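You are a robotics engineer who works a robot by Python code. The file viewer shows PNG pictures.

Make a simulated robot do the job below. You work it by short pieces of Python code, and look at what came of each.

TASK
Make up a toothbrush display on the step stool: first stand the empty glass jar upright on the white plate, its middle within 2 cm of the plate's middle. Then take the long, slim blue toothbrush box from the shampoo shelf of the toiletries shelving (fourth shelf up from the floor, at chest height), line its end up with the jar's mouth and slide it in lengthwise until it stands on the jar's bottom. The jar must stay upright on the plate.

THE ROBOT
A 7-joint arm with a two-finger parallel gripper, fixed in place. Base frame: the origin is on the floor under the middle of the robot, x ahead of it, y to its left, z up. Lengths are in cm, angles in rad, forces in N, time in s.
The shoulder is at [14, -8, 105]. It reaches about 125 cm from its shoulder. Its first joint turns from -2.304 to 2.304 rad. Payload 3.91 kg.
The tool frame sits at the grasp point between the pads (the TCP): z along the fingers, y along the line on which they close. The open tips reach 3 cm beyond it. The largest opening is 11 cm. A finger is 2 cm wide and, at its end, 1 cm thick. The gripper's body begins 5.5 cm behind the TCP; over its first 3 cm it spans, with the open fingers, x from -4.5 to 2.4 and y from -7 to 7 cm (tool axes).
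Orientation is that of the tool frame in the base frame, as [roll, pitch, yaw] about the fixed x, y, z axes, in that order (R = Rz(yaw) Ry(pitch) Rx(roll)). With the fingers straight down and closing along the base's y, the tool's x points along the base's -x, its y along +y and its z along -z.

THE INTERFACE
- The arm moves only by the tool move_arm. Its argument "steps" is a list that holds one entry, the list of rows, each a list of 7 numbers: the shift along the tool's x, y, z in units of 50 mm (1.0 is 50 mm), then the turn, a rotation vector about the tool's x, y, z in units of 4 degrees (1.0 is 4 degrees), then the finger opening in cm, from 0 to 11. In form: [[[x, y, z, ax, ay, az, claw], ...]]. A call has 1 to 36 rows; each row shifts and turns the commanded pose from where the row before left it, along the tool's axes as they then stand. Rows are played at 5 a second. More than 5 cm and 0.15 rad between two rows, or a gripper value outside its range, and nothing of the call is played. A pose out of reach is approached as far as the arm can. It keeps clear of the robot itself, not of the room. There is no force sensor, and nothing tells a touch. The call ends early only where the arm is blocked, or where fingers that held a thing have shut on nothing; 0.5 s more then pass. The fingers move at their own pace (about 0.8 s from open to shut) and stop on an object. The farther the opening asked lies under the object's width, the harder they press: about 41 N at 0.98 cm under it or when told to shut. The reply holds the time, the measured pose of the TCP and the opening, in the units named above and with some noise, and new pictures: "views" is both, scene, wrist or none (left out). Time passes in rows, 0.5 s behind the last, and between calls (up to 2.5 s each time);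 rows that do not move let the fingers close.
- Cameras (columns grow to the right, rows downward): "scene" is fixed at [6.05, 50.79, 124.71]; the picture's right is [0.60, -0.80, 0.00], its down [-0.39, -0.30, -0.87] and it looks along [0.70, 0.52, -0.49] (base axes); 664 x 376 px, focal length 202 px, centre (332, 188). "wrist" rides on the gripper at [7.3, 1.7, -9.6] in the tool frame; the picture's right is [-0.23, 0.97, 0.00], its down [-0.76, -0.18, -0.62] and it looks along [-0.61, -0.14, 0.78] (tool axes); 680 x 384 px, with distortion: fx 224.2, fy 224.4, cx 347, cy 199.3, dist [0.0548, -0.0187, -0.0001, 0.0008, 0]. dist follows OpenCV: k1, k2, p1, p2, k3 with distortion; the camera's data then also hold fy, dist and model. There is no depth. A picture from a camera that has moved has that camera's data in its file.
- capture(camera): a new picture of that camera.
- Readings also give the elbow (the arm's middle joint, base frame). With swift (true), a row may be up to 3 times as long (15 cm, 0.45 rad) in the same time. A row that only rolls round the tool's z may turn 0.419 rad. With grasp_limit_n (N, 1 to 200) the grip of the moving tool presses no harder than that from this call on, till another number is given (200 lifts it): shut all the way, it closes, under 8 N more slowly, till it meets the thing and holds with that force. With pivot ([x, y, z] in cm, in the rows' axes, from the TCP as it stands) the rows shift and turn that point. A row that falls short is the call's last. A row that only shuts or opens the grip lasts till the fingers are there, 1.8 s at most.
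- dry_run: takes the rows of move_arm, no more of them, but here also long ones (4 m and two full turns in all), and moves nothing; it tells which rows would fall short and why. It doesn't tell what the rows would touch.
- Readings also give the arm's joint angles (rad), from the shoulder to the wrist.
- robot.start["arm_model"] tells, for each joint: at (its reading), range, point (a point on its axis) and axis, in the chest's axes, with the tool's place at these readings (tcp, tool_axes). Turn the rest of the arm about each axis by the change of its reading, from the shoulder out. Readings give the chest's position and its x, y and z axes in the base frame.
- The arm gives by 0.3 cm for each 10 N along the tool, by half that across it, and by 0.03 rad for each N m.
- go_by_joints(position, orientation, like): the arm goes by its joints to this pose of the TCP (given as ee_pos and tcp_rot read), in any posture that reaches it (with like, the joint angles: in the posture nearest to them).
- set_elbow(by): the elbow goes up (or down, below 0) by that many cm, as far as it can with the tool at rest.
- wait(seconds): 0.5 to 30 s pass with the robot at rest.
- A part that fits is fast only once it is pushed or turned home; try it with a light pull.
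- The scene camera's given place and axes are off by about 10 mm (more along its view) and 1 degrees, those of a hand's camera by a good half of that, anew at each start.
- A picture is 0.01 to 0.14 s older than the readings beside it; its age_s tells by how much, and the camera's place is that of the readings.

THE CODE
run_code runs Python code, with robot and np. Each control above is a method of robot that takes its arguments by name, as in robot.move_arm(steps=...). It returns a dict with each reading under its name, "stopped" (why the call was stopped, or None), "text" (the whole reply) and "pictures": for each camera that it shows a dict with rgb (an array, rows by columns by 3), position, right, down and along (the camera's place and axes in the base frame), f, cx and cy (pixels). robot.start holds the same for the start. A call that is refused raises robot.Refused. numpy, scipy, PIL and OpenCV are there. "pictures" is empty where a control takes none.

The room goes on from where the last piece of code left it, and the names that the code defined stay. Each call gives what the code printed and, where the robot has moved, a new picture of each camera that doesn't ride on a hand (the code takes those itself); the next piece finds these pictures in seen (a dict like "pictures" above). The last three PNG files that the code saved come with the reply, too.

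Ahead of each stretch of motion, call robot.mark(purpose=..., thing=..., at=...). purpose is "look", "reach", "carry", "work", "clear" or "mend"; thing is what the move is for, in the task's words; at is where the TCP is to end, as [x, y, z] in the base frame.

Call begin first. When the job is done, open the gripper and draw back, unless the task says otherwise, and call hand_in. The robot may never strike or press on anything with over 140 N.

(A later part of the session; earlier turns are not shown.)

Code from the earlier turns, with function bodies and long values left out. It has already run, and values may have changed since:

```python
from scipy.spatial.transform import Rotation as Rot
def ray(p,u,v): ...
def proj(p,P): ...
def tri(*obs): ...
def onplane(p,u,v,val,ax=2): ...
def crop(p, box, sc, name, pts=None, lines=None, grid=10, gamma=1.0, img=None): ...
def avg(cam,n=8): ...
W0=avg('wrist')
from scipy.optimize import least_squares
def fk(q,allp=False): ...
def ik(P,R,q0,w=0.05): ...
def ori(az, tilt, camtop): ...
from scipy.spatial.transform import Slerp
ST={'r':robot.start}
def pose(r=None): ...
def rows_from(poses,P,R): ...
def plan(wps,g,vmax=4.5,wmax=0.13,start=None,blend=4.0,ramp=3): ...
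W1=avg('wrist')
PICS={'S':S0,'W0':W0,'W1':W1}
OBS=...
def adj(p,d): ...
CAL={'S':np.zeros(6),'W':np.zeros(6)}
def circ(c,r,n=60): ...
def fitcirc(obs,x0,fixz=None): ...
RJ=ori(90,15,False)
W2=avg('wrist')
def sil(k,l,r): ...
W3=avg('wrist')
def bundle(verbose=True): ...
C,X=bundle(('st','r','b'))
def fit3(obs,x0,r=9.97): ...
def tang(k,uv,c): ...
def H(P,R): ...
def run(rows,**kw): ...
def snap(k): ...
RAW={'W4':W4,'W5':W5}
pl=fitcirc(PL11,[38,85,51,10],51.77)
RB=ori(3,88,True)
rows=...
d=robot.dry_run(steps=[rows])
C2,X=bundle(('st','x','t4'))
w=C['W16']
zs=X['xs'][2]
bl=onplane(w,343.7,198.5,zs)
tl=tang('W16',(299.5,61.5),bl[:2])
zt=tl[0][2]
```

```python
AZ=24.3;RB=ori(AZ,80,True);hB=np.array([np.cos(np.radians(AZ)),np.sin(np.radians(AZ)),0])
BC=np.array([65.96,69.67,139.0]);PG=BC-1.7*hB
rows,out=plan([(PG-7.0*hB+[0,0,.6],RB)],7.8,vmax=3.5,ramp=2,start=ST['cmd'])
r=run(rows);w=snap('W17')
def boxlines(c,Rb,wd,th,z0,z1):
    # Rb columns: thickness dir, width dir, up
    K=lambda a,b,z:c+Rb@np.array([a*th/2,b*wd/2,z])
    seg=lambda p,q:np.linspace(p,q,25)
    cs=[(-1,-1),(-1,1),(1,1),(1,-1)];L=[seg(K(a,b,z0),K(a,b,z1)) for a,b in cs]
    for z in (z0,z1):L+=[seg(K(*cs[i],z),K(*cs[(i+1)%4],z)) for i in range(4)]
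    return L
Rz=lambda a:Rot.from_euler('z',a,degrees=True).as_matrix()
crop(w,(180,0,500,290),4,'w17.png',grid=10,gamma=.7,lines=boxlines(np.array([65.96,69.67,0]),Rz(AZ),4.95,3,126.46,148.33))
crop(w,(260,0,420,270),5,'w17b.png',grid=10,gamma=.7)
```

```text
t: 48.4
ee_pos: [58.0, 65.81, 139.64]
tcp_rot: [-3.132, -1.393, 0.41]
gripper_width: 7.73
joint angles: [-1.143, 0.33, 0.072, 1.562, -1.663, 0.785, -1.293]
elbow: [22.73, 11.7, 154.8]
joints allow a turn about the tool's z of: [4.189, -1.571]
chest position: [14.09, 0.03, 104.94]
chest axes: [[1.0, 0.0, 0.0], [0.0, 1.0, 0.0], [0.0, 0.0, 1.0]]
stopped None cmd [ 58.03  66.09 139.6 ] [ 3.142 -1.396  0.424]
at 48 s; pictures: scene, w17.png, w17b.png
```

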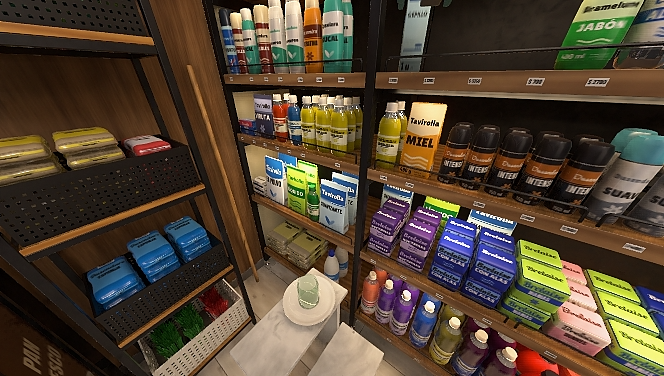

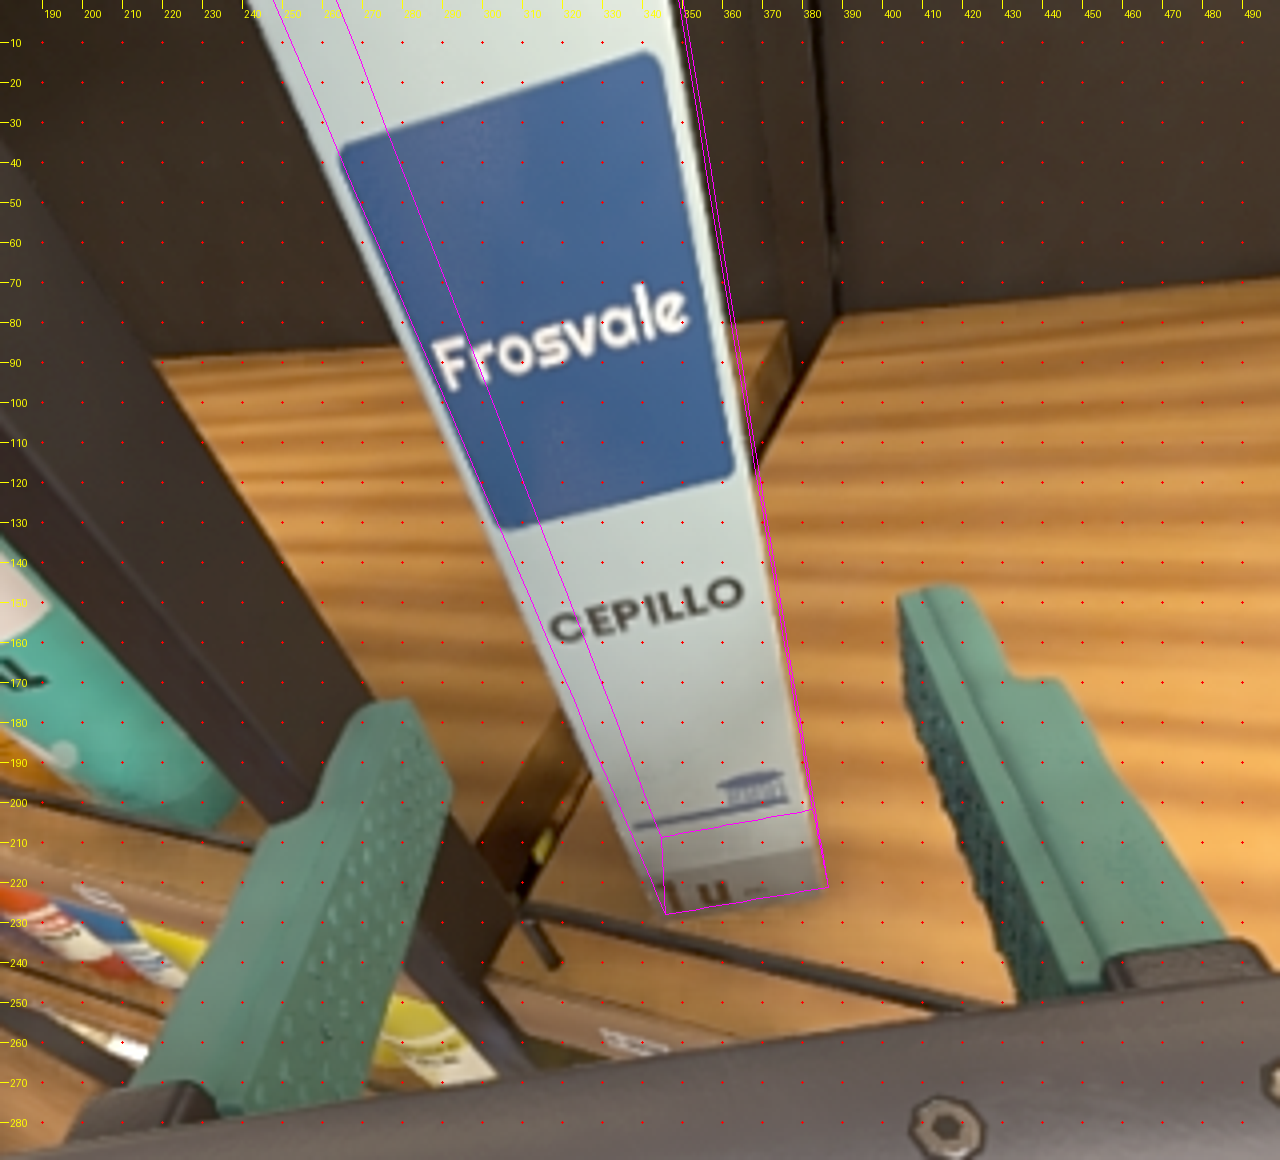

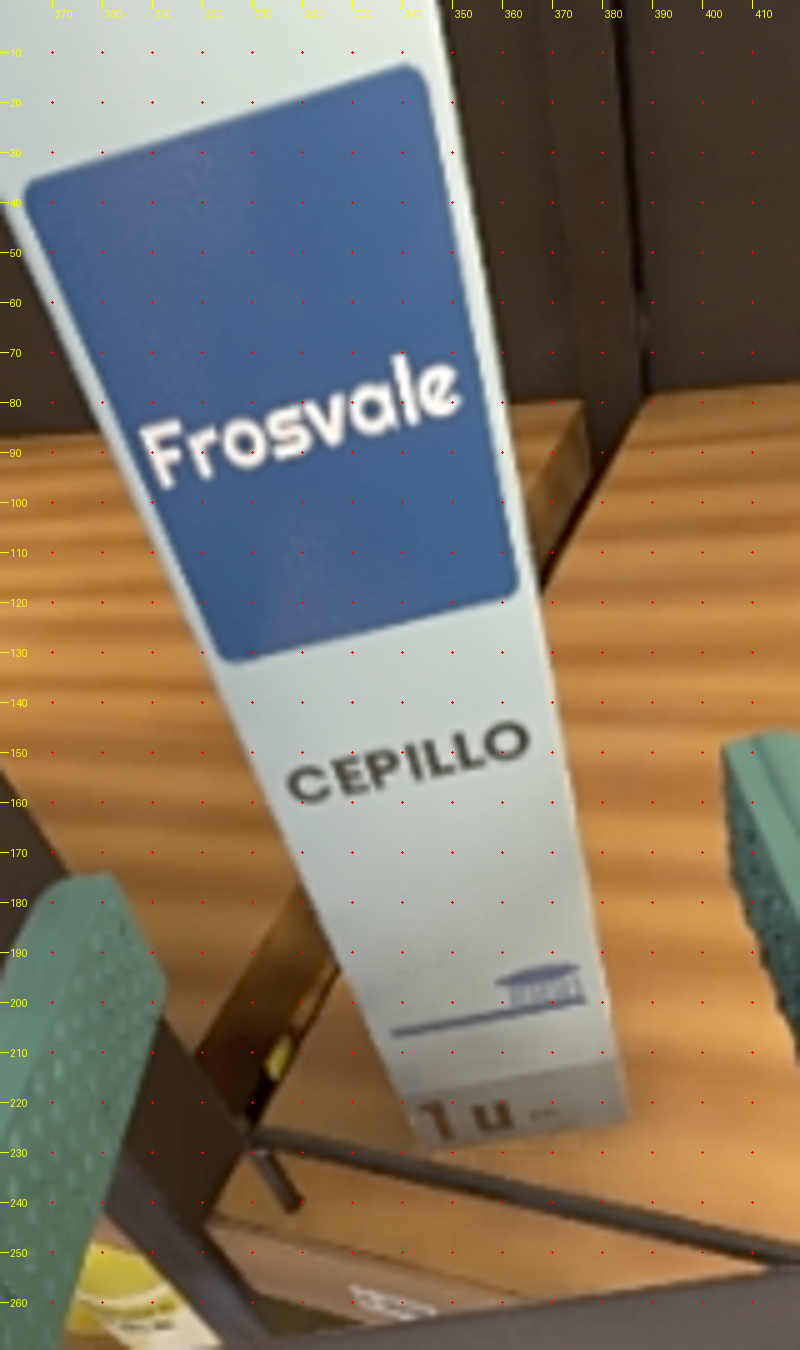

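```python
PICS['W17']=RAW['W17']
OBS['xb1']['W17']=(367,194.3);OBS['xb2']['W17']=(337.8,206.3);OBS['xb3']['W17']=(304.5,132.5)
OBS['xb4']={'W16':(307.7,80.3),'W17':(264,36.3)}
OBS['xb5']={'W16':(339.8,68.7),'W17':(344,12)}
OBS['xb6']={'W16':(350,115.3),'W17':(363.3,118.5)}
OBS['xr']['W17']=(310,227.3);OBS['xs']['W17']=(301,243)
OBS['xf']={'W16':(327.8,209),'W17':(318,241.3)}
C2,X=bundle(('x',));C.update(C2)
# edges: name -> (corner1, corner2) in box coords (a: -1 front, b: +1 left, z: 0/1)
E={'FL':((-1,1,0),(-1,1,1)),'FR':((-1,-1,0),(-1,-1,1)),'BL':((1,1,0),(1,1,1)),'BR':((1,-1,0),(1,-1,1)),'Fb':((-1,1,0),(-1,-1,0)),'Ft':((-1,1,1),(-1,-1,1)),'Bt':((1,1,1),(1,-1,1))}
def edge_sub(p,u,v,dirn=(1,0),half=4):
    from scipy.ndimage import map_coordinates
    t=np.arange(-half,half+.01,.25);a=p['rgb'].astype(float)
    prof=np.stack([map_coordinates(a[...,c],[v+t*dirn[1],u+t*dirn[0]],order=1) for c in range(3)],1)
    g=np.linalg.norm(np.gradient(prof,axis=0),axis=1);g=np.clip(g-.5*g.max(),0,None);s=(g*t).sum()/g.sum()
    return (u+s*dirn[0],v+s*dirn[1])
def along(k,a,b,n,half=3):return [edge_sub(C[k],*q_,half=half) for q_ in np.linspace(a,b,n)]
EO=[('W17','FL',along('W17',(243,3),(330,196),10,5)),('W17','FR',along('W17',(348,3),(381,200),10,5)),('W17','Fb',[(350,229.7),(365,227.5),(382,224.8)]),
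('W16','FR',along('W16',(338.7,52),(364.5,176),8)),('W16','BL',along('W16',(296,63),(312,110),5,2)),('W16','FL',[(300.5,64),(306,82),(315,112),(330,157.5)]),('W16','Fb',[(345,198),(355,194)]),('W16','Ft',[(301,61.3),(335,49)]),('W16','Bt',[(297,57.8),(329,46.3)]),
('S','FL',along('S',(406.5,3),(400.3,50),5,2)),('S','FR',along('S',(431,3),(422.3,50),5,2)),('S','BR',[(434.7,3),(430.7,27),(426,50)])]
def edge_res(cam,uvs,A,B):
    n=np.cross(A-cam['position'],B-cam['position']);n/=np.linalg.norm(n)
    return [cam['f']*ray(cam,*uv)[1]@n for uv in uvs]
def f(x):
    K=lambda a,b,z:np.array([x[0],x[1],0])+Rz(x[2])@np.array([a*x[4]/2,b*x[3]/2,x[5]+z*x[6]])
    return np.concatenate([edge_res(C[k],uv,K(*E[e][0]),K(*E[e][1])) for k,e,uv in EO]+[[(x[5]-X['xs'][2])/.1]]+[[(X[n]-K(-1,0,0))@Rz(x[2])[:,0]/.15 for n in X if n.startswith('xb')]])
s=least_squares(f,[66,69.7,24,5,3,126.4,22]);BX=s.x;print(BX.round(2),np.sqrt(np.diag(np.linalg.inv(s.jac.T@s.jac))).round(2)*.5,s.fun.round(1))
w=C['W16'];print('strip',onplane(w,246,13.5,63,0),'fascia',onplane(w,185,7.5,60.2,0),'rail',onplane(C['W17'],360,237,X['xr'][0],0),onplane(C['S'],410,55.8,X['xr'][0],0))
```

```text
S [ 0.6  -0.1  -1.79  0.42  0.12  0.24] [0.18 0.23 0.13 0.14 0.15 0.1 ] 
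W [ 0.11 -0.59 -0.2  -0.69  0.17  0.11] [0.06 0.06 0.11 0.09 0.1  0.1 ] 31.74296237378052
xb1 [ 64.7   67.95 132.23] [0.18 0.09 0.15] {'S': 0.1, 'W16': 0.1, 'W17': 0.1}
xb2 [ 63.46  71.01 131.1 ] [0.17 0.11 0.15] {'S': 0.3, 'W16': 0.4, 'W17': 0.2}
xb3 [ 63.44  71.16 140.2 ] [0.19 0.12 0.12] {'S': 0.9, 'W16': 0.8, 'W17': 0.5}
xr [ 61.09  73.83 129.59] [0.16 0.12 0.15] {'S': 0.2, 'W16': 0.3, 'W17': 0.2}
xs [ 60.26  76.01 126.51] [0.16 0.13 0.17] {'S': 1.0, 'W16': 0.4, 'W17': 0.4}
xt [ 60.22  76.06 122.81] [0.26 0.16 0.2 ] {'S': 0.2, 'W16': 0.1}
xm1 [ 63.06  66.71 119.75] [0.27 0.13 0.21] {'S': 0.3, 'W16': 0.3}
xm2 [ 63.17  58.55 119.63] [0.28 0.14 0.2 ] {'S': 1.3, 'W16': 0.9}
xb4 [ 63.22  70.96 146.28] [0.2  0.14 0.1 ] {'W16': 0.0, 'W17': 0.0}
xb5 [ 65.22  67.06 146.23] [0.32 0.13 0.11] {'W16': 0.0, 'W17': 0.0}
xb6 [ 65.13  67.04 140.31] [0.3  0.13 0.18] {'W16': 0.2, 'W17': 0.1}
xf [ 61.01  73.92 126.62] [0.2  0.16 0.27] {'W16': 0.3, 'W17': 0.2}
[ 65.31  69.51  22.14   4.91   2.33 126.48  21.89] [0.135 0.05  0.625 0.02  0.29  0.04  0.055] [-0.7 -0.8  1.1  0.7  1.2  1.5  1.1 -0.5 -0.5 -2.9  0.4 -0.4  0.  -1.5
 -1.  -0.7  0.7  0.4  0.5  0.1  0.5  0.3 -0.1  0.1 -0.3 -0.4 -0.4  0.
  0.1  0.3 -0.2 -0.5 -0.7 -0.6 -0.6 -0.5  0.9  0.7  0.1  0.3 -0.1  0.1
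  0.7  0.2 -0.3 -0.7 -0.4 -0.4 -0.7 -0.3 -0.4 -0.1 -0.1 -0.1 -0.1  0.
  3.2  3.5  3.3 -0.4  0.   0.1  0.3 -1.5  1.   0.4]
strip [ 63.    74.97 153.42] fascia [ 60.2   79.18 154.94] rail [ 61.09  67.87 129.99] [ 61.09  68.22 129.72]
at 48 s; pictures: none, as the robot has not moved
```

```python
EO=[(k,'BL' if (k,e)==('S','FL') else e,uv) for k,e,uv in EO if (k,e)!=('S','BR')]
s=least_squares(f,BX,loss='soft_l1');BX=s.x;print(BX.round(2),np.sqrt(np.diag(np.linalg.inv(s.jac.T@s.jac))).round(2)*.5)
AZ=BX[2];hB=Rz(AZ)[:,0];RB=ori(AZ,80,True)
PG=np.array([BX[0],BX[1],139.0])-(BX[4]/2+.15)*hB;print(PG)
off=np.array([0,.22,0])
rows,out=plan([(PG+off,RB)],7.8,vmax=2.2,ramp=2,start=ST['cmd'])
r=run(rows+[[0,0,0,0,0,0,7.8],[0,0,0,0,0,0,4.4],[0,0,0,0,0,0,4.4]]);w=snap('W18')
crop(w,(100,0,560,300),3,'w18.png',grid=20,gamma=.7,lines=boxlines(np.array([BX[0],BX[1],0]),Rz(AZ),BX[3],BX[4],BX[5],BX[5]+BX[6])[:2])
crop(C['S18'],(350,0,500,100),8,'s18.png',gamma=.6)
```

```text
[ 65.63  69.66  23.66   4.85   3.05 126.49  21.83] [0.14  0.05  0.71  0.025 0.3   0.04  0.06 ]
[ 64.09256519  68.98755372 139.        ]
t: 50.9
ee_pos: [64.34, 68.95, 138.83]
tcp_rot: [-3.125, -1.391, 0.395]
gripper_width: 4.85
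joint angles: [-1.098, 0.435, 0.059, 1.419, -1.639, 0.735, -1.346]
elbow: [26.08, 15.81, 152.22]
joints allow a turn about the tool's z of: [4.363, -1.571]
chest position: [14.09, 0.03, 104.94]
chest axes: [[1.0, 0.0, 0.0], [0.0, 1.0, 0.0], [0.0, 0.0, 1.0]]
stopped None cmd [ 64.09  69.21 139.  ] [-3.142 -1.396  0.413]
at 51 s; pictures: scene, w18.png, s18.png
```

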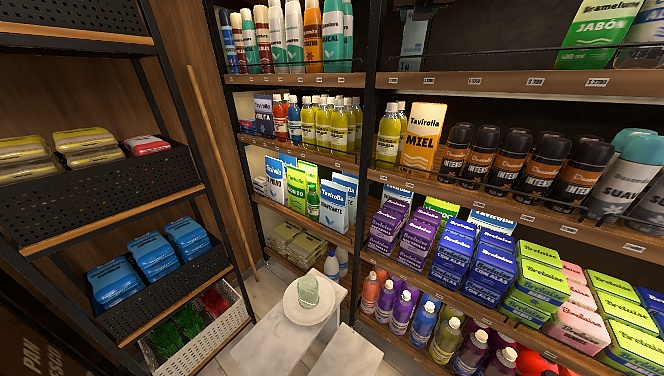

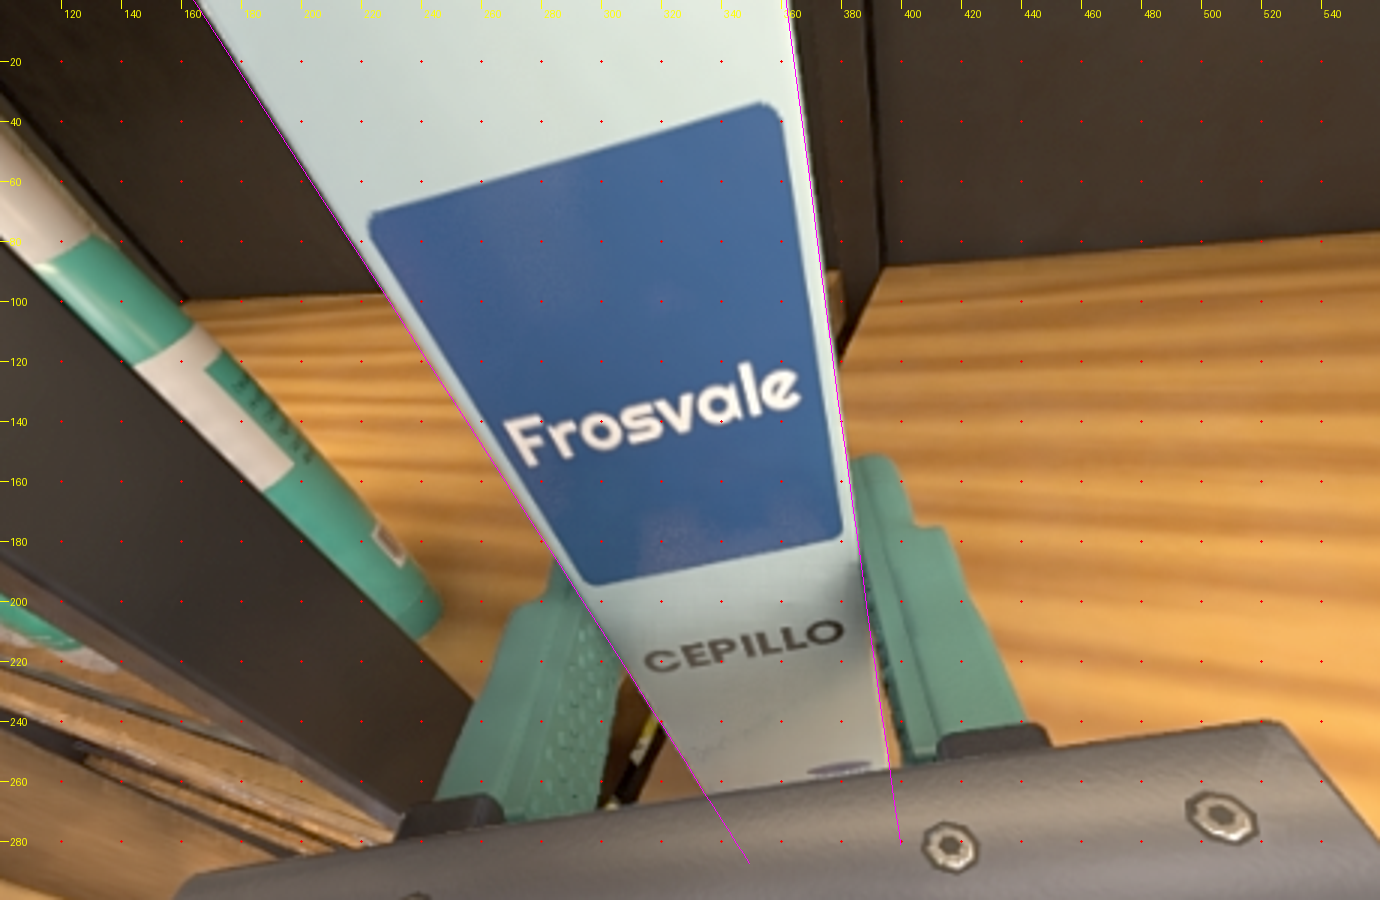

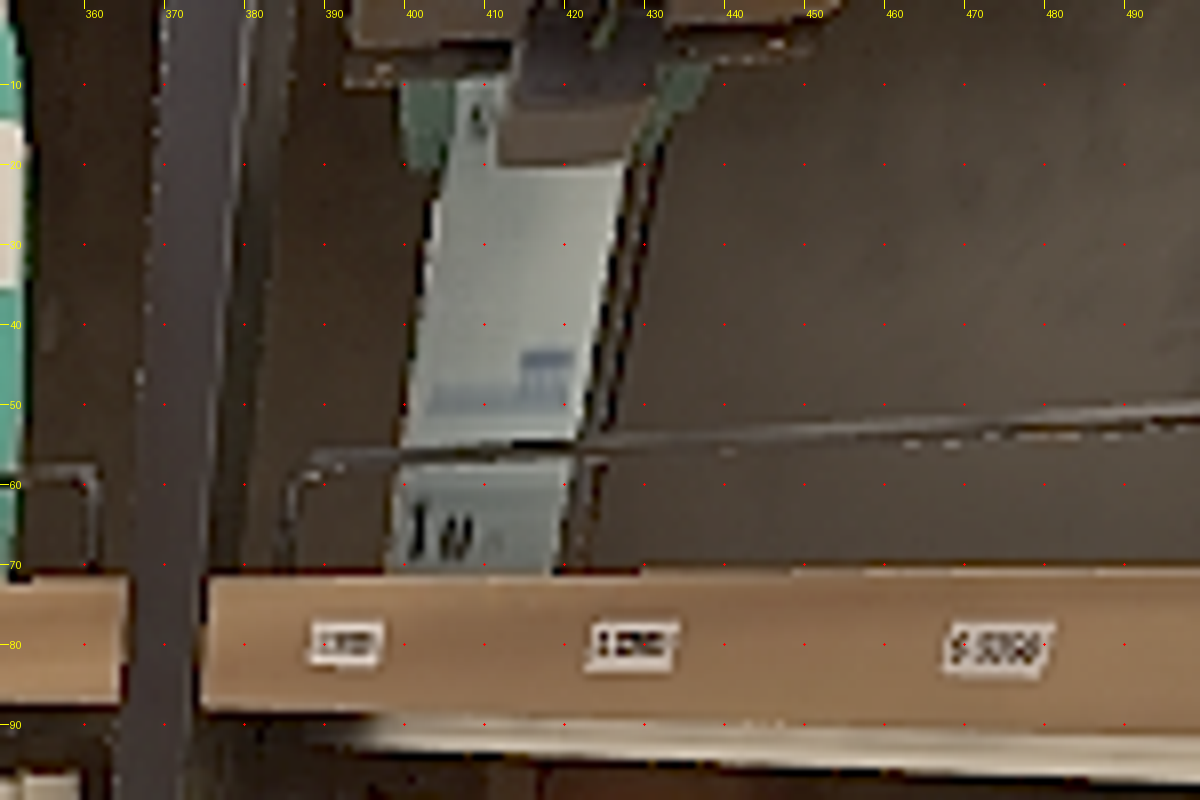

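```python
robot.mark(purpose='carry',thing='blue toothbrush box',at=[36.3,83.8,63.7])
P,R=ST['cmd']
rows=rows_from([(P+[0,0,z]-b*hB,R,4.4) for z,b in ((.5,0),(1.7,.2),(3.0,.45),(3.8,.65),(4.1,.75))],P,R)
r=run(rows);w=snap('W19')
crop(w,(100,0,560,300),3,'w19.png',grid=20,gamma=.7)
crop(C['S19'],(350,0,500,100),8,'s19.png',gamma=.6)
```

```text
t: 52.3
ee_pos: [63.4, 68.78, 143.02]
tcp_rot: [-3.129, -1.389, 0.398]
gripper_width: 4.85
joint angles: [-1.094, 0.412, 0.079, 1.374, -1.564, 0.747, -1.45]
elbow: [25.49, 15.06, 152.92]
joints allow a turn about the tool's z of: [4.363, -1.571]
chest position: [14.09, 0.03, 104.94]
chest axes: [[1.0, 0.0, 0.0], [0.0, 1.0, 0.0], [0.0, 0.0, 1.0]]
stopped None cmd [ 63.41  68.91 143.1 ] [-3.142 -1.396  0.413]
at 52 s; pictures: scene, w19.png, s19.png
```

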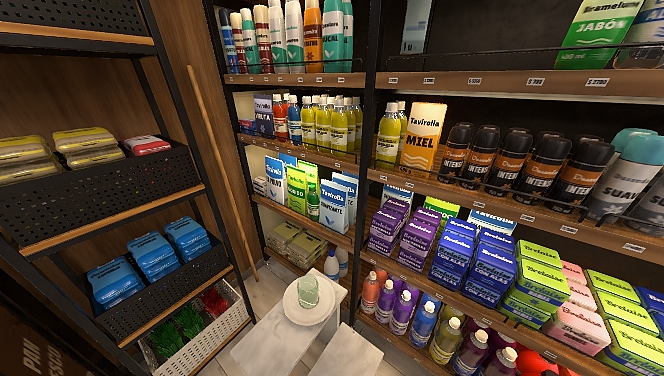

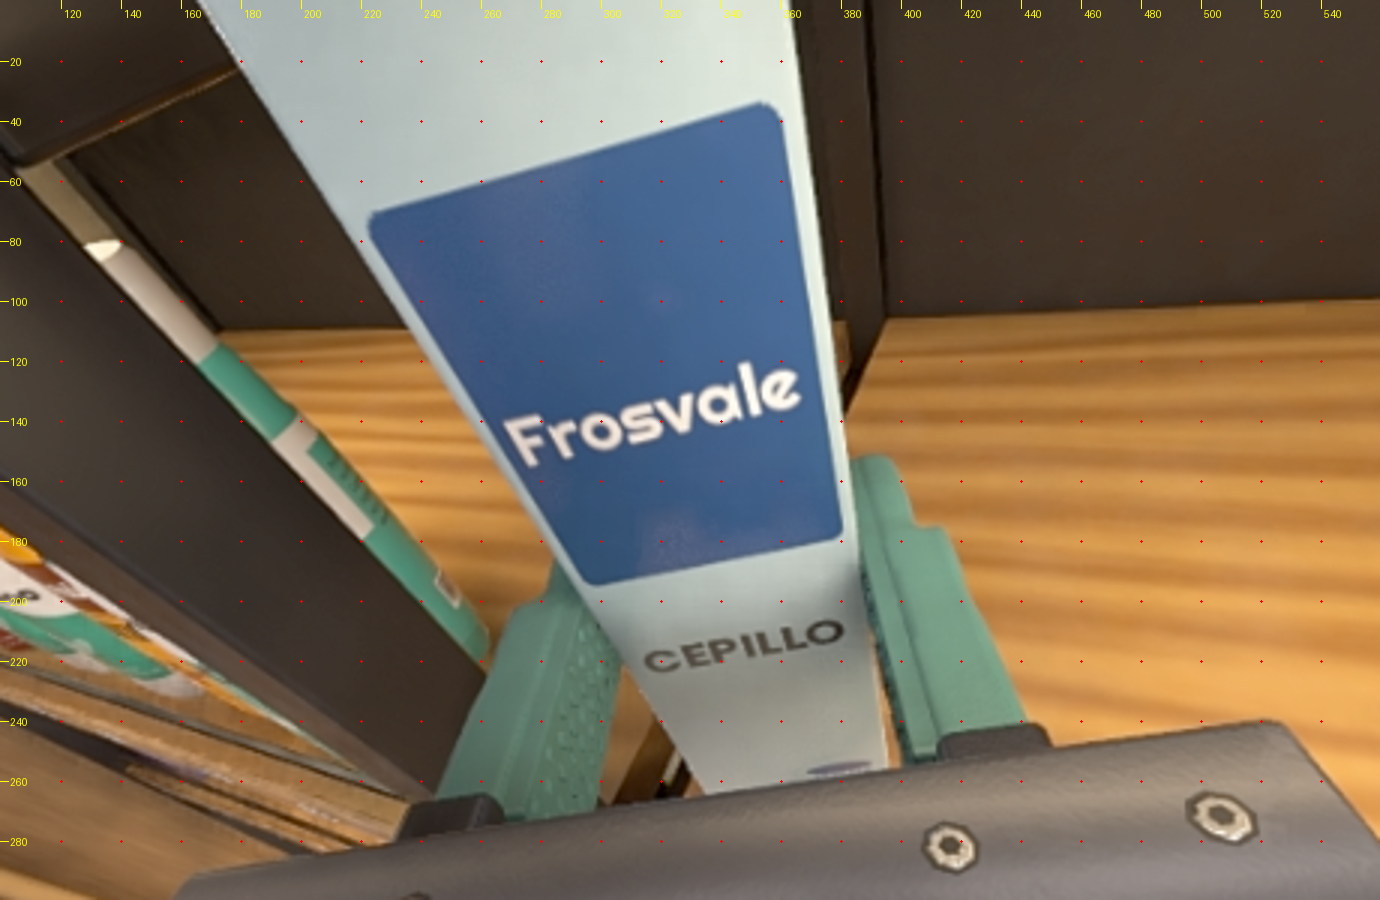

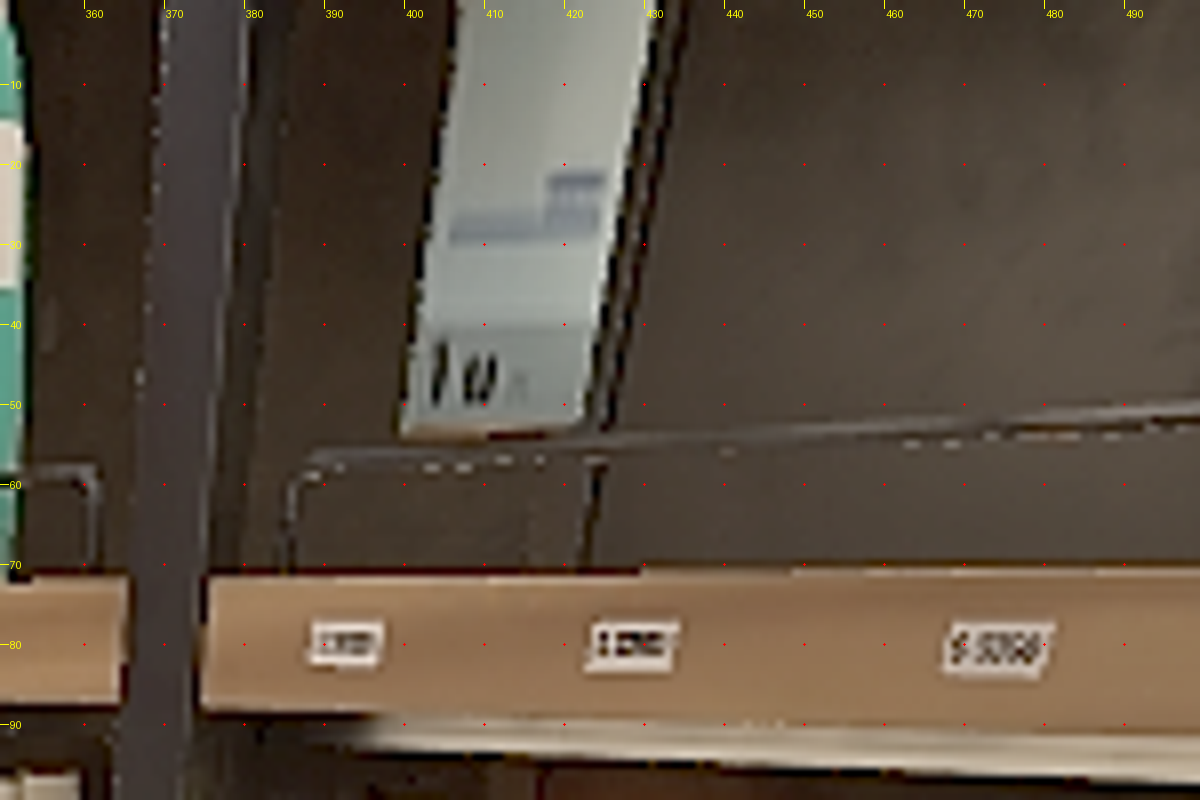

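```python
JC=np.array([37.38,84.8,60.9])
AZI=30;RI=ori(AZI,80,True);hI=Rz(AZI)[:,0];lI=Rz(AZI)[:,1]
def virt(P,R,k='W19'):
    P0,R0=RAW[k]['tcp'];q=dict(C[k]);D=R@R0.T
    q['position']=P+D@(C[k]['position']-P0)
    for a in('right','down','along'):q[a]=D@C[k][a]
    return q
P0,R0=RAW['W19']['tcp'];L=[]
for back,side,up in [(5,11,3),(7,14,4),(6,-10,3)]:
    P=JC-(1.4+back)*hI-side*lI+[0,0,12.4+up];print(P)
    L+=[(circ(JC,3.5)-P)@RI@R0.T+P0]
crop(C['W19'],(0,0,680,384),2,'a.png',grid=20,lines=L)
P,R=ST['cmd']
PA=JC-(1.4+6)*hI-13*lI+[0,0,12.4+3.5]
rows,out=plan([(P-12*hB+[0,0,.1],R),(PA,RI),(JC-1.4*hI+[0,0,14],RI),(JC-1.4*hI+[0,0,2],RI)],4.4,start=ST['cmd'])
print(robot.dry_run(steps=[rows])['text'])
q=np.array(ST['r']['joint angles'])
for o in out[::3]+out[-1:]:
    q,e=ik(o[0],o[1],q);print(o[0].round(0),q.round(2),fk(q,True)[2][[3,5]].round(0).tolist())
```

```text
[37.33743742 72.07372056 76.3       ]
[37.10538661 68.47564435 77.3       ]
[25.97141201 89.76025404 76.3       ]
every row is in reach
[ 62.  68. 143.] [-1.11  0.39  0.08  1.4  -1.58  0.76 -1.43] [[25.0, 14.0, 153.0], [44.0, 60.0, 147.0]]
[ 53.  64. 141.] [-1.18  0.27  0.11  1.62 -1.64  0.86 -1.31] [[21.0, 9.0, 156.0], [34.0, 56.0, 145.0]]
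[ 49.  65. 129.] [-1.22  0.34  0.12  1.78 -1.82  0.93 -1.02] [[21.0, 13.0, 155.0], [31.0, 57.0, 132.0]]
[ 46.  66. 116.] [-1.26  0.47  0.13  1.88 -1.97  1.02 -0.76] [[22.0, 19.0, 151.0], [28.0, 58.0, 120.0]]
[ 43.  68. 103.] [-1.3   0.65  0.13  1.91 -2.07  1.14 -0.56] [[23.0, 27.0, 146.0], [25.0, 58.0, 107.0]]
[40. 69. 90.] [-1.34  0.85  0.13  1.88 -2.14  1.24 -0.41] [[23.0, 35.0, 137.0], [23.0, 59.0, 94.0]]
[38. 71. 78.] [-1.38  1.07  0.13  1.77 -2.17  1.3  -0.32] [[23.0, 41.0, 127.0], [20.0, 61.0, 81.0]]
[36. 82. 75.] [-1.41  1.22  0.15  1.42 -2.1   1.23 -0.51] [[22.0, 44.0, 119.0], [19.0, 72.0, 78.0]]
[36. 84. 64.] [-1.43  1.41  0.14  1.23 -2.11  1.22 -0.51] [[21.0, 46.0, 109.0], [19.0, 74.0, 68.0]]
[36. 84. 63.] [-1.43  1.44  0.14  1.21 -2.12  1.22 -0.5 ] [[21.0, 46.0, 108.0], [19.0, 74.0, 66.0]]
at 52 s; pictures: scene, a.png
```

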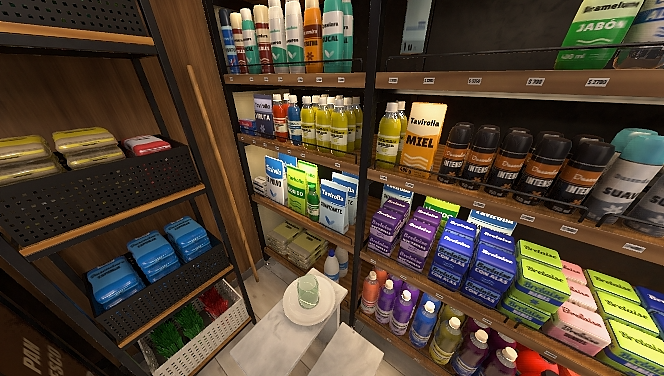

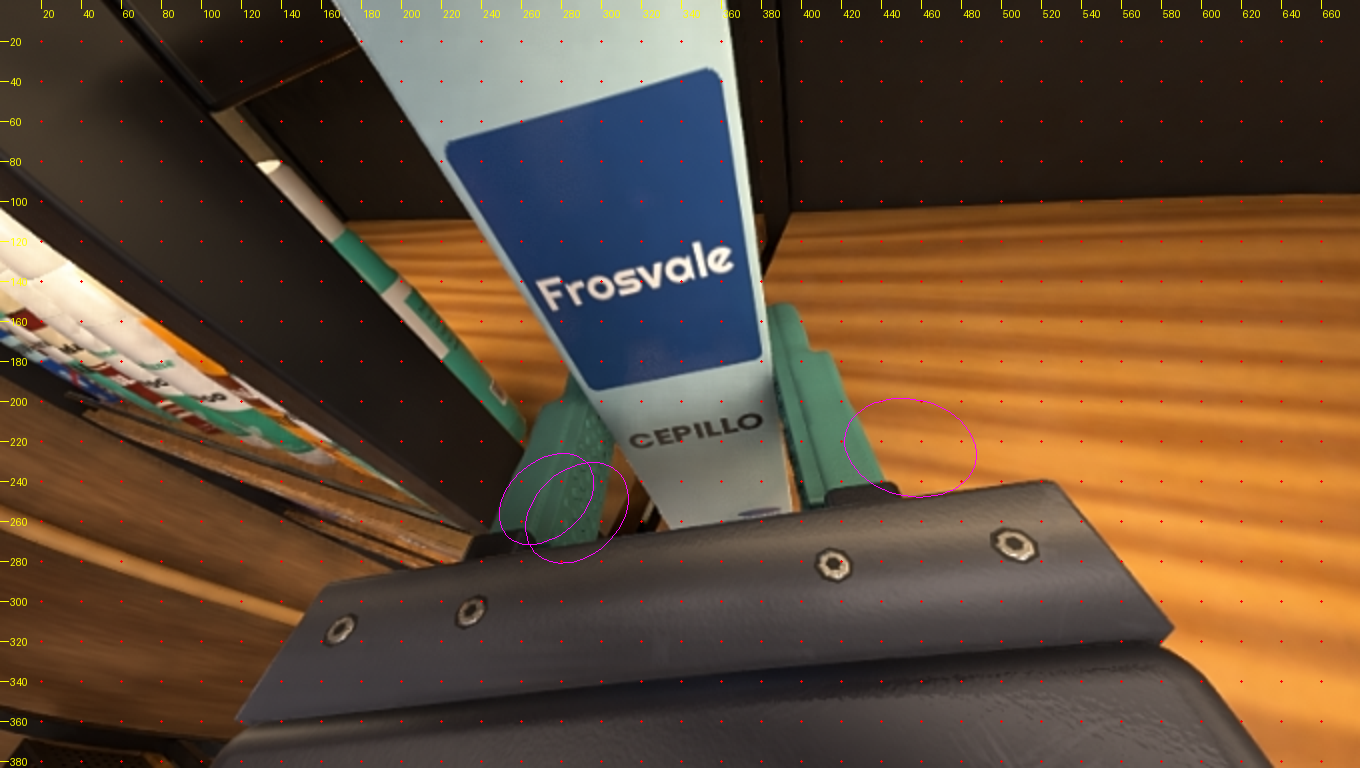

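```python
JT15={'W15':[(339,94.3),(320,98.3),(305,109.5),(297.7,129),(303,146),(320,160),(338,163.3),(360,158.3),(375,144.5),(380,128),(373,110.5),(358,98.3)]}
JB15={'W15':[(334,31.3),(320,34),(308,43.5),(300.5,57),(348,33.7),(360,42.5),(368,55.5)]}
print(fitcirc(JT15,[37,85,61,3.5],60.9),fitcirc(JB15,[37,85,51,4],50.9))
P18,R18=RAW['W18']['tcp']
bb=R18.T@(np.array([BX[0],BX[1],BX[5]])-P18);bu=R18.T@np.array([0,0,1.]);print('bottom in tool',bb,'axis',bu)
for k in ('W16','W17','W18','W19','W15','W14'):
    p=RAW[k];P_,R_=p['tcp'];print(k,(R_.T@(p['position']-P_)).round(2),(R_.T@p['along']).round(4))
AZI=28;RI=ori(AZI,79.8,True);hI=Rz(AZI)[:,0];lI=Rz(AZI)[:,1]
P,R=ST['cmd']
PA=JC-1.46*hI+[0,0,12.35+3.0]
rows1,out1=plan([(P-13*hB+[0,0,.1],R),(PA+[0,0,5],RI),(PA,RI)],4.4,vmax=4.0,blend=3,ramp=4,start=ST['cmd'])
print(np.array([o[0] for o in out1]).round(1)[:9],len(rows1))
r=run(rows1);w=snap('W20')
crop(w,(0,0,680,384),2,'w20.png',grid=20,gamma=.8,pts=[X['st1'],X['st2'],X['bc'],X['oc'],X['t20'],X['t21'],X['t22'],X['cf']],lines=[circ(pl[0],9.97),circ(JC,3.5)])
crop(C['S20'],(230,190,390,340),7,'s20.png',lines=[circ(JC,3.5)])
```

```text
(array([37.42, 84.88, 60.9 ,  3.54]), np.float64(0.05)) (array([37.35, 84.67, 50.9 ,  3.95]), np.float64(0.02))
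bottom in tool [-11.88190453  -0.09952096   3.64669013] axis [ 0.98388014 -0.00296711 -0.17880457]
W16 [ 7.27  1.79 -9.42] [-0.6077 -0.1446  0.7809]
W17 [ 7.2   1.64 -9.59] [-0.6072 -0.1421  0.7817]
W18 [ 7.33  1.58 -9.65] [-0.6071 -0.1398  0.7822]
W19 [ 7.22  1.71 -9.54] [-0.6075 -0.1424  0.7815]
W15 [ 7.24  1.92 -9.73] [-0.6047 -0.1409  0.7838]
W14 [ 7.41  1.8  -9.56] [-0.6074 -0.1405  0.7819]
[[ 62.5  68.5 143.1]
 [ 60.8  67.7 143.1]
 [ 58.1  66.6 143.1]
 [ 54.6  65.  143.2]
 [ 51.8  64.3 142.2]
 [ 50.5  65.  139.1]
 [ 49.6  66.2 135.6]
 [ 48.7  67.4 132. ]
 [ 47.8  68.6 128.4]] 25
t: 57.7
ee_pos: [35.88, 84.02, 76.19]
tcp_rot: [-3.124, -1.392, 0.469]
gripper_width: 4.85
joint angles: [-1.457, 1.216, 0.101, 1.363, -2.007, 1.197, -0.557]
elbow: [19.89, 44.02, 119.7]
joints allow a turn about the tool's z of: [4.014, -2.443]
chest position: [14.09, 0.04, 104.94]
chest axes: [[1.0, 0.0, 0.0], [0.0, 1.0, -0.0001], [0.0, 0.0001, 1.0]]
stopped None cmd [36.09 84.11 76.25] [-3.142 -1.393  0.489]
at 58 s; pictures: scene, w20.png, s20.png
```

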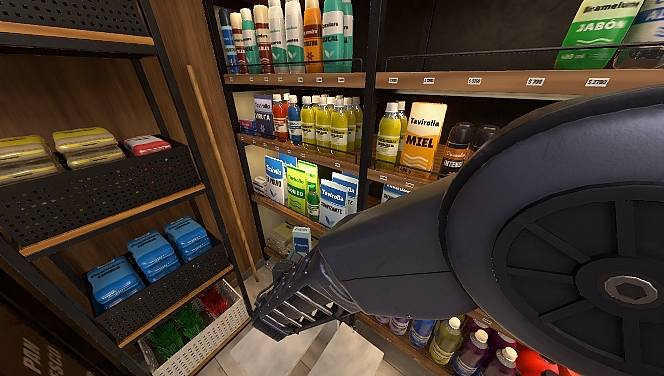

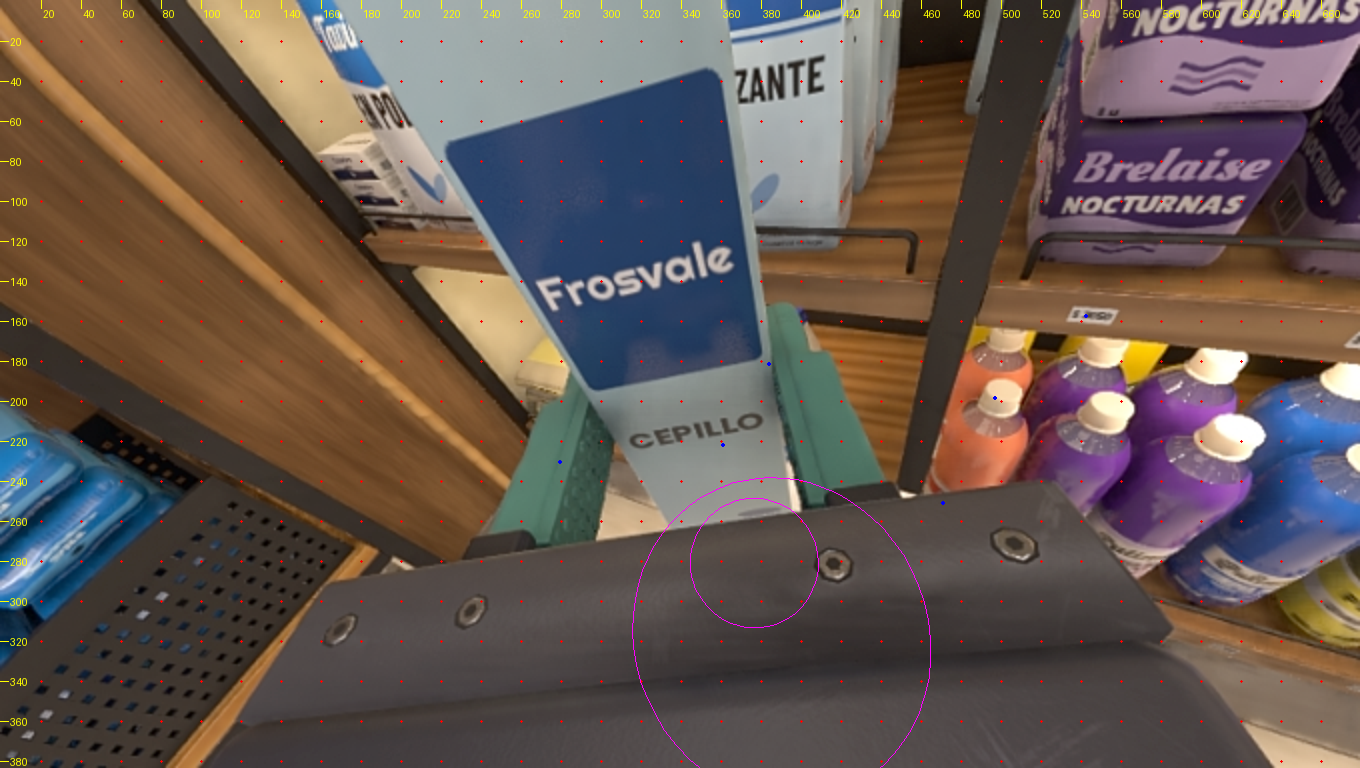

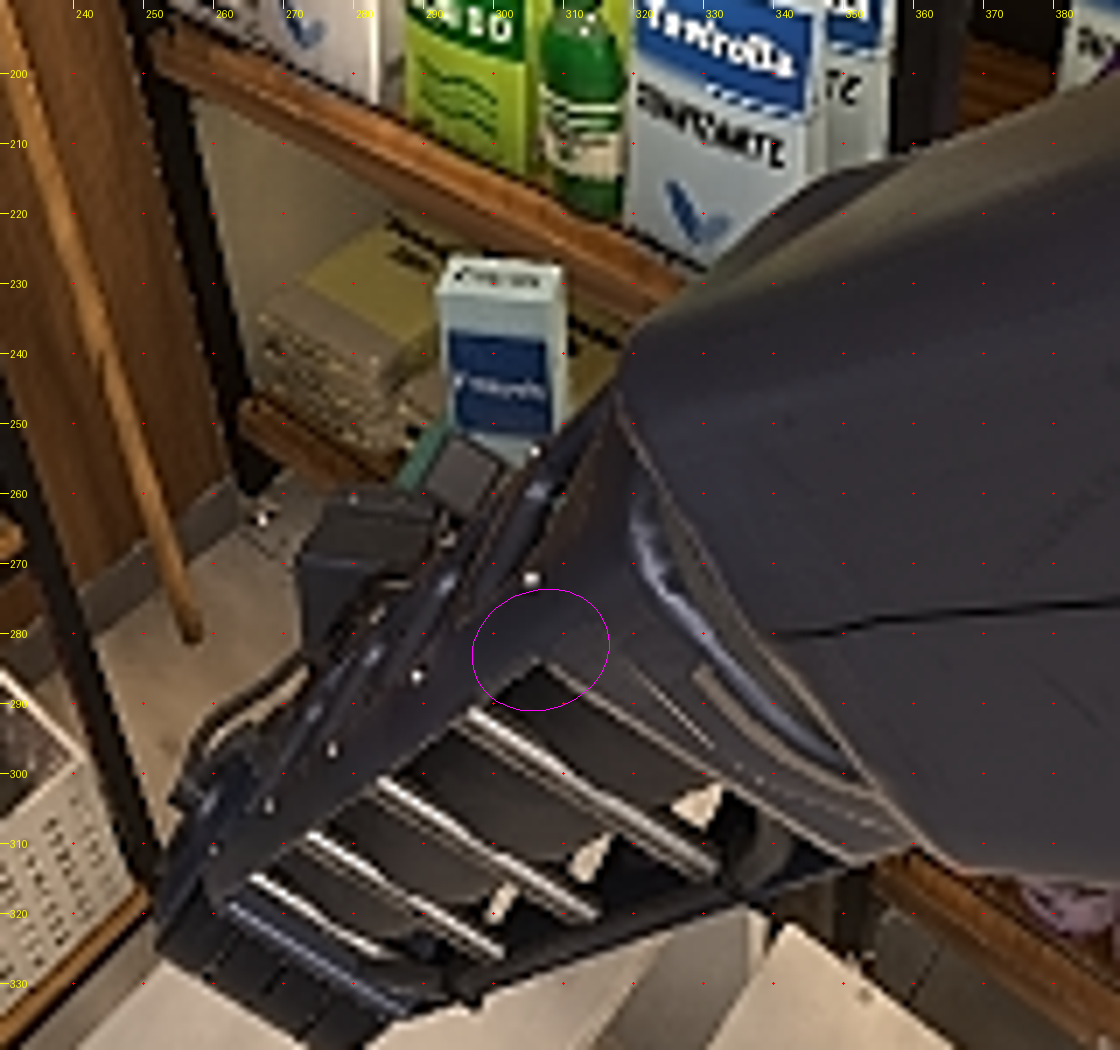

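```python
for i in range(3):
    c_=robot.capture(camera='wrist');p=c_['pictures']['wrist'];print(p['position'],p['along'],[k for k in c_])
Mc=np.c_[W0['right'],W0['down'],W0['along']];Rs=pose(robot.start)[1]
offs=[];rots=[]
for k,p in list(RAW.items())+[('W1',W1),('W2',W2),('W3',W3)]:
    if k[0]=='W':
        P_,R_=p['tcp'];offs.append(R_.T@(p['position']-P_));rots.append(R_.T@np.c_[p['right'],p['down'],p['along']])
OFF=np.mean(offs,0);RC=Rot.from_matrix(rots).mean().as_matrix();print(OFF,np.std(offs,0),RC)
def tool(k):
    p=RAW[k];R_=Rot.from_matrix(np.c_[p['right'],p['down'],p['along']]@RC.T).as_matrix();return p['position']-R_@OFF,R_
P18,R18=tool('W18');P20,R20=tool('W20');print(P18,P20,tool('W14')[0])
bb=R18.T@(np.array([BX[0],BX[1],BX[5]])-P18);Rb=R18.T@Rz(BX[2]);print(bb,Rb)
print('bottom now',P20+R20@bb,'axis',(R20@Rb)[:,2])
crop(adj(RAW['S20'],CAL['S']),(275,215,325,265),20,'a.png',grid=5,lines=boxlines(P20+R20@bb,R20@Rb,5,3,0,21.9))
crop(C['W20'],(290,100,580,290),6,'b.png',grid=10,gamma=.7,lines=[circ(pl[0],9.97),circ(JC,3.5),np.linspace(X['st2'],X['st3'],30),np.linspace(X['st2'],X['st1'],30)])
crop(C['W15'],(0,0,340,384),3,'c.png',grid=10,gamma=.6)
```

```text
[29.57 78.61 85.05] [ 0.5163  0.4366 -0.7368] ['stopped', 'text', 'taken', 'pictures']
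[29.57 78.61 85.05] [ 0.5163  0.4366 -0.7368] ['stopped', 'text', 'taken', 'pictures']
[29.57 78.61 85.05] [ 0.5163  0.4366 -0.7368] ['stopped', 'text', 'taken', 'pictures']
[ 7.26602108  1.66358967 -9.60869713] [0.08502732 0.12509122 0.084463  ] [[-0.2268182  -0.76154313 -0.60712895]
 [ 0.97393707 -0.17755266 -0.14114406]
 [-0.00031007 -0.62331943  0.78196726]]
[ 64.28767515  69.00467236 138.89679914] [35.97831532 83.92821355 76.18773432] [37.18015342 84.63948829 57.67124124]
[-11.94324341  -0.04642727   3.68250121] [[ 0.17865893 -0.00194842  0.98390914]
 [-0.00223698 -0.99999626 -0.00157409]
 [ 0.98390852 -0.00191976 -0.17866262]]
bottom now [37.24876941 84.70405803 63.77854234] axis [ 0.00115808 -0.00157448  0.99999809]
at 58 s; pictures: a.png, b.png, c.png
```

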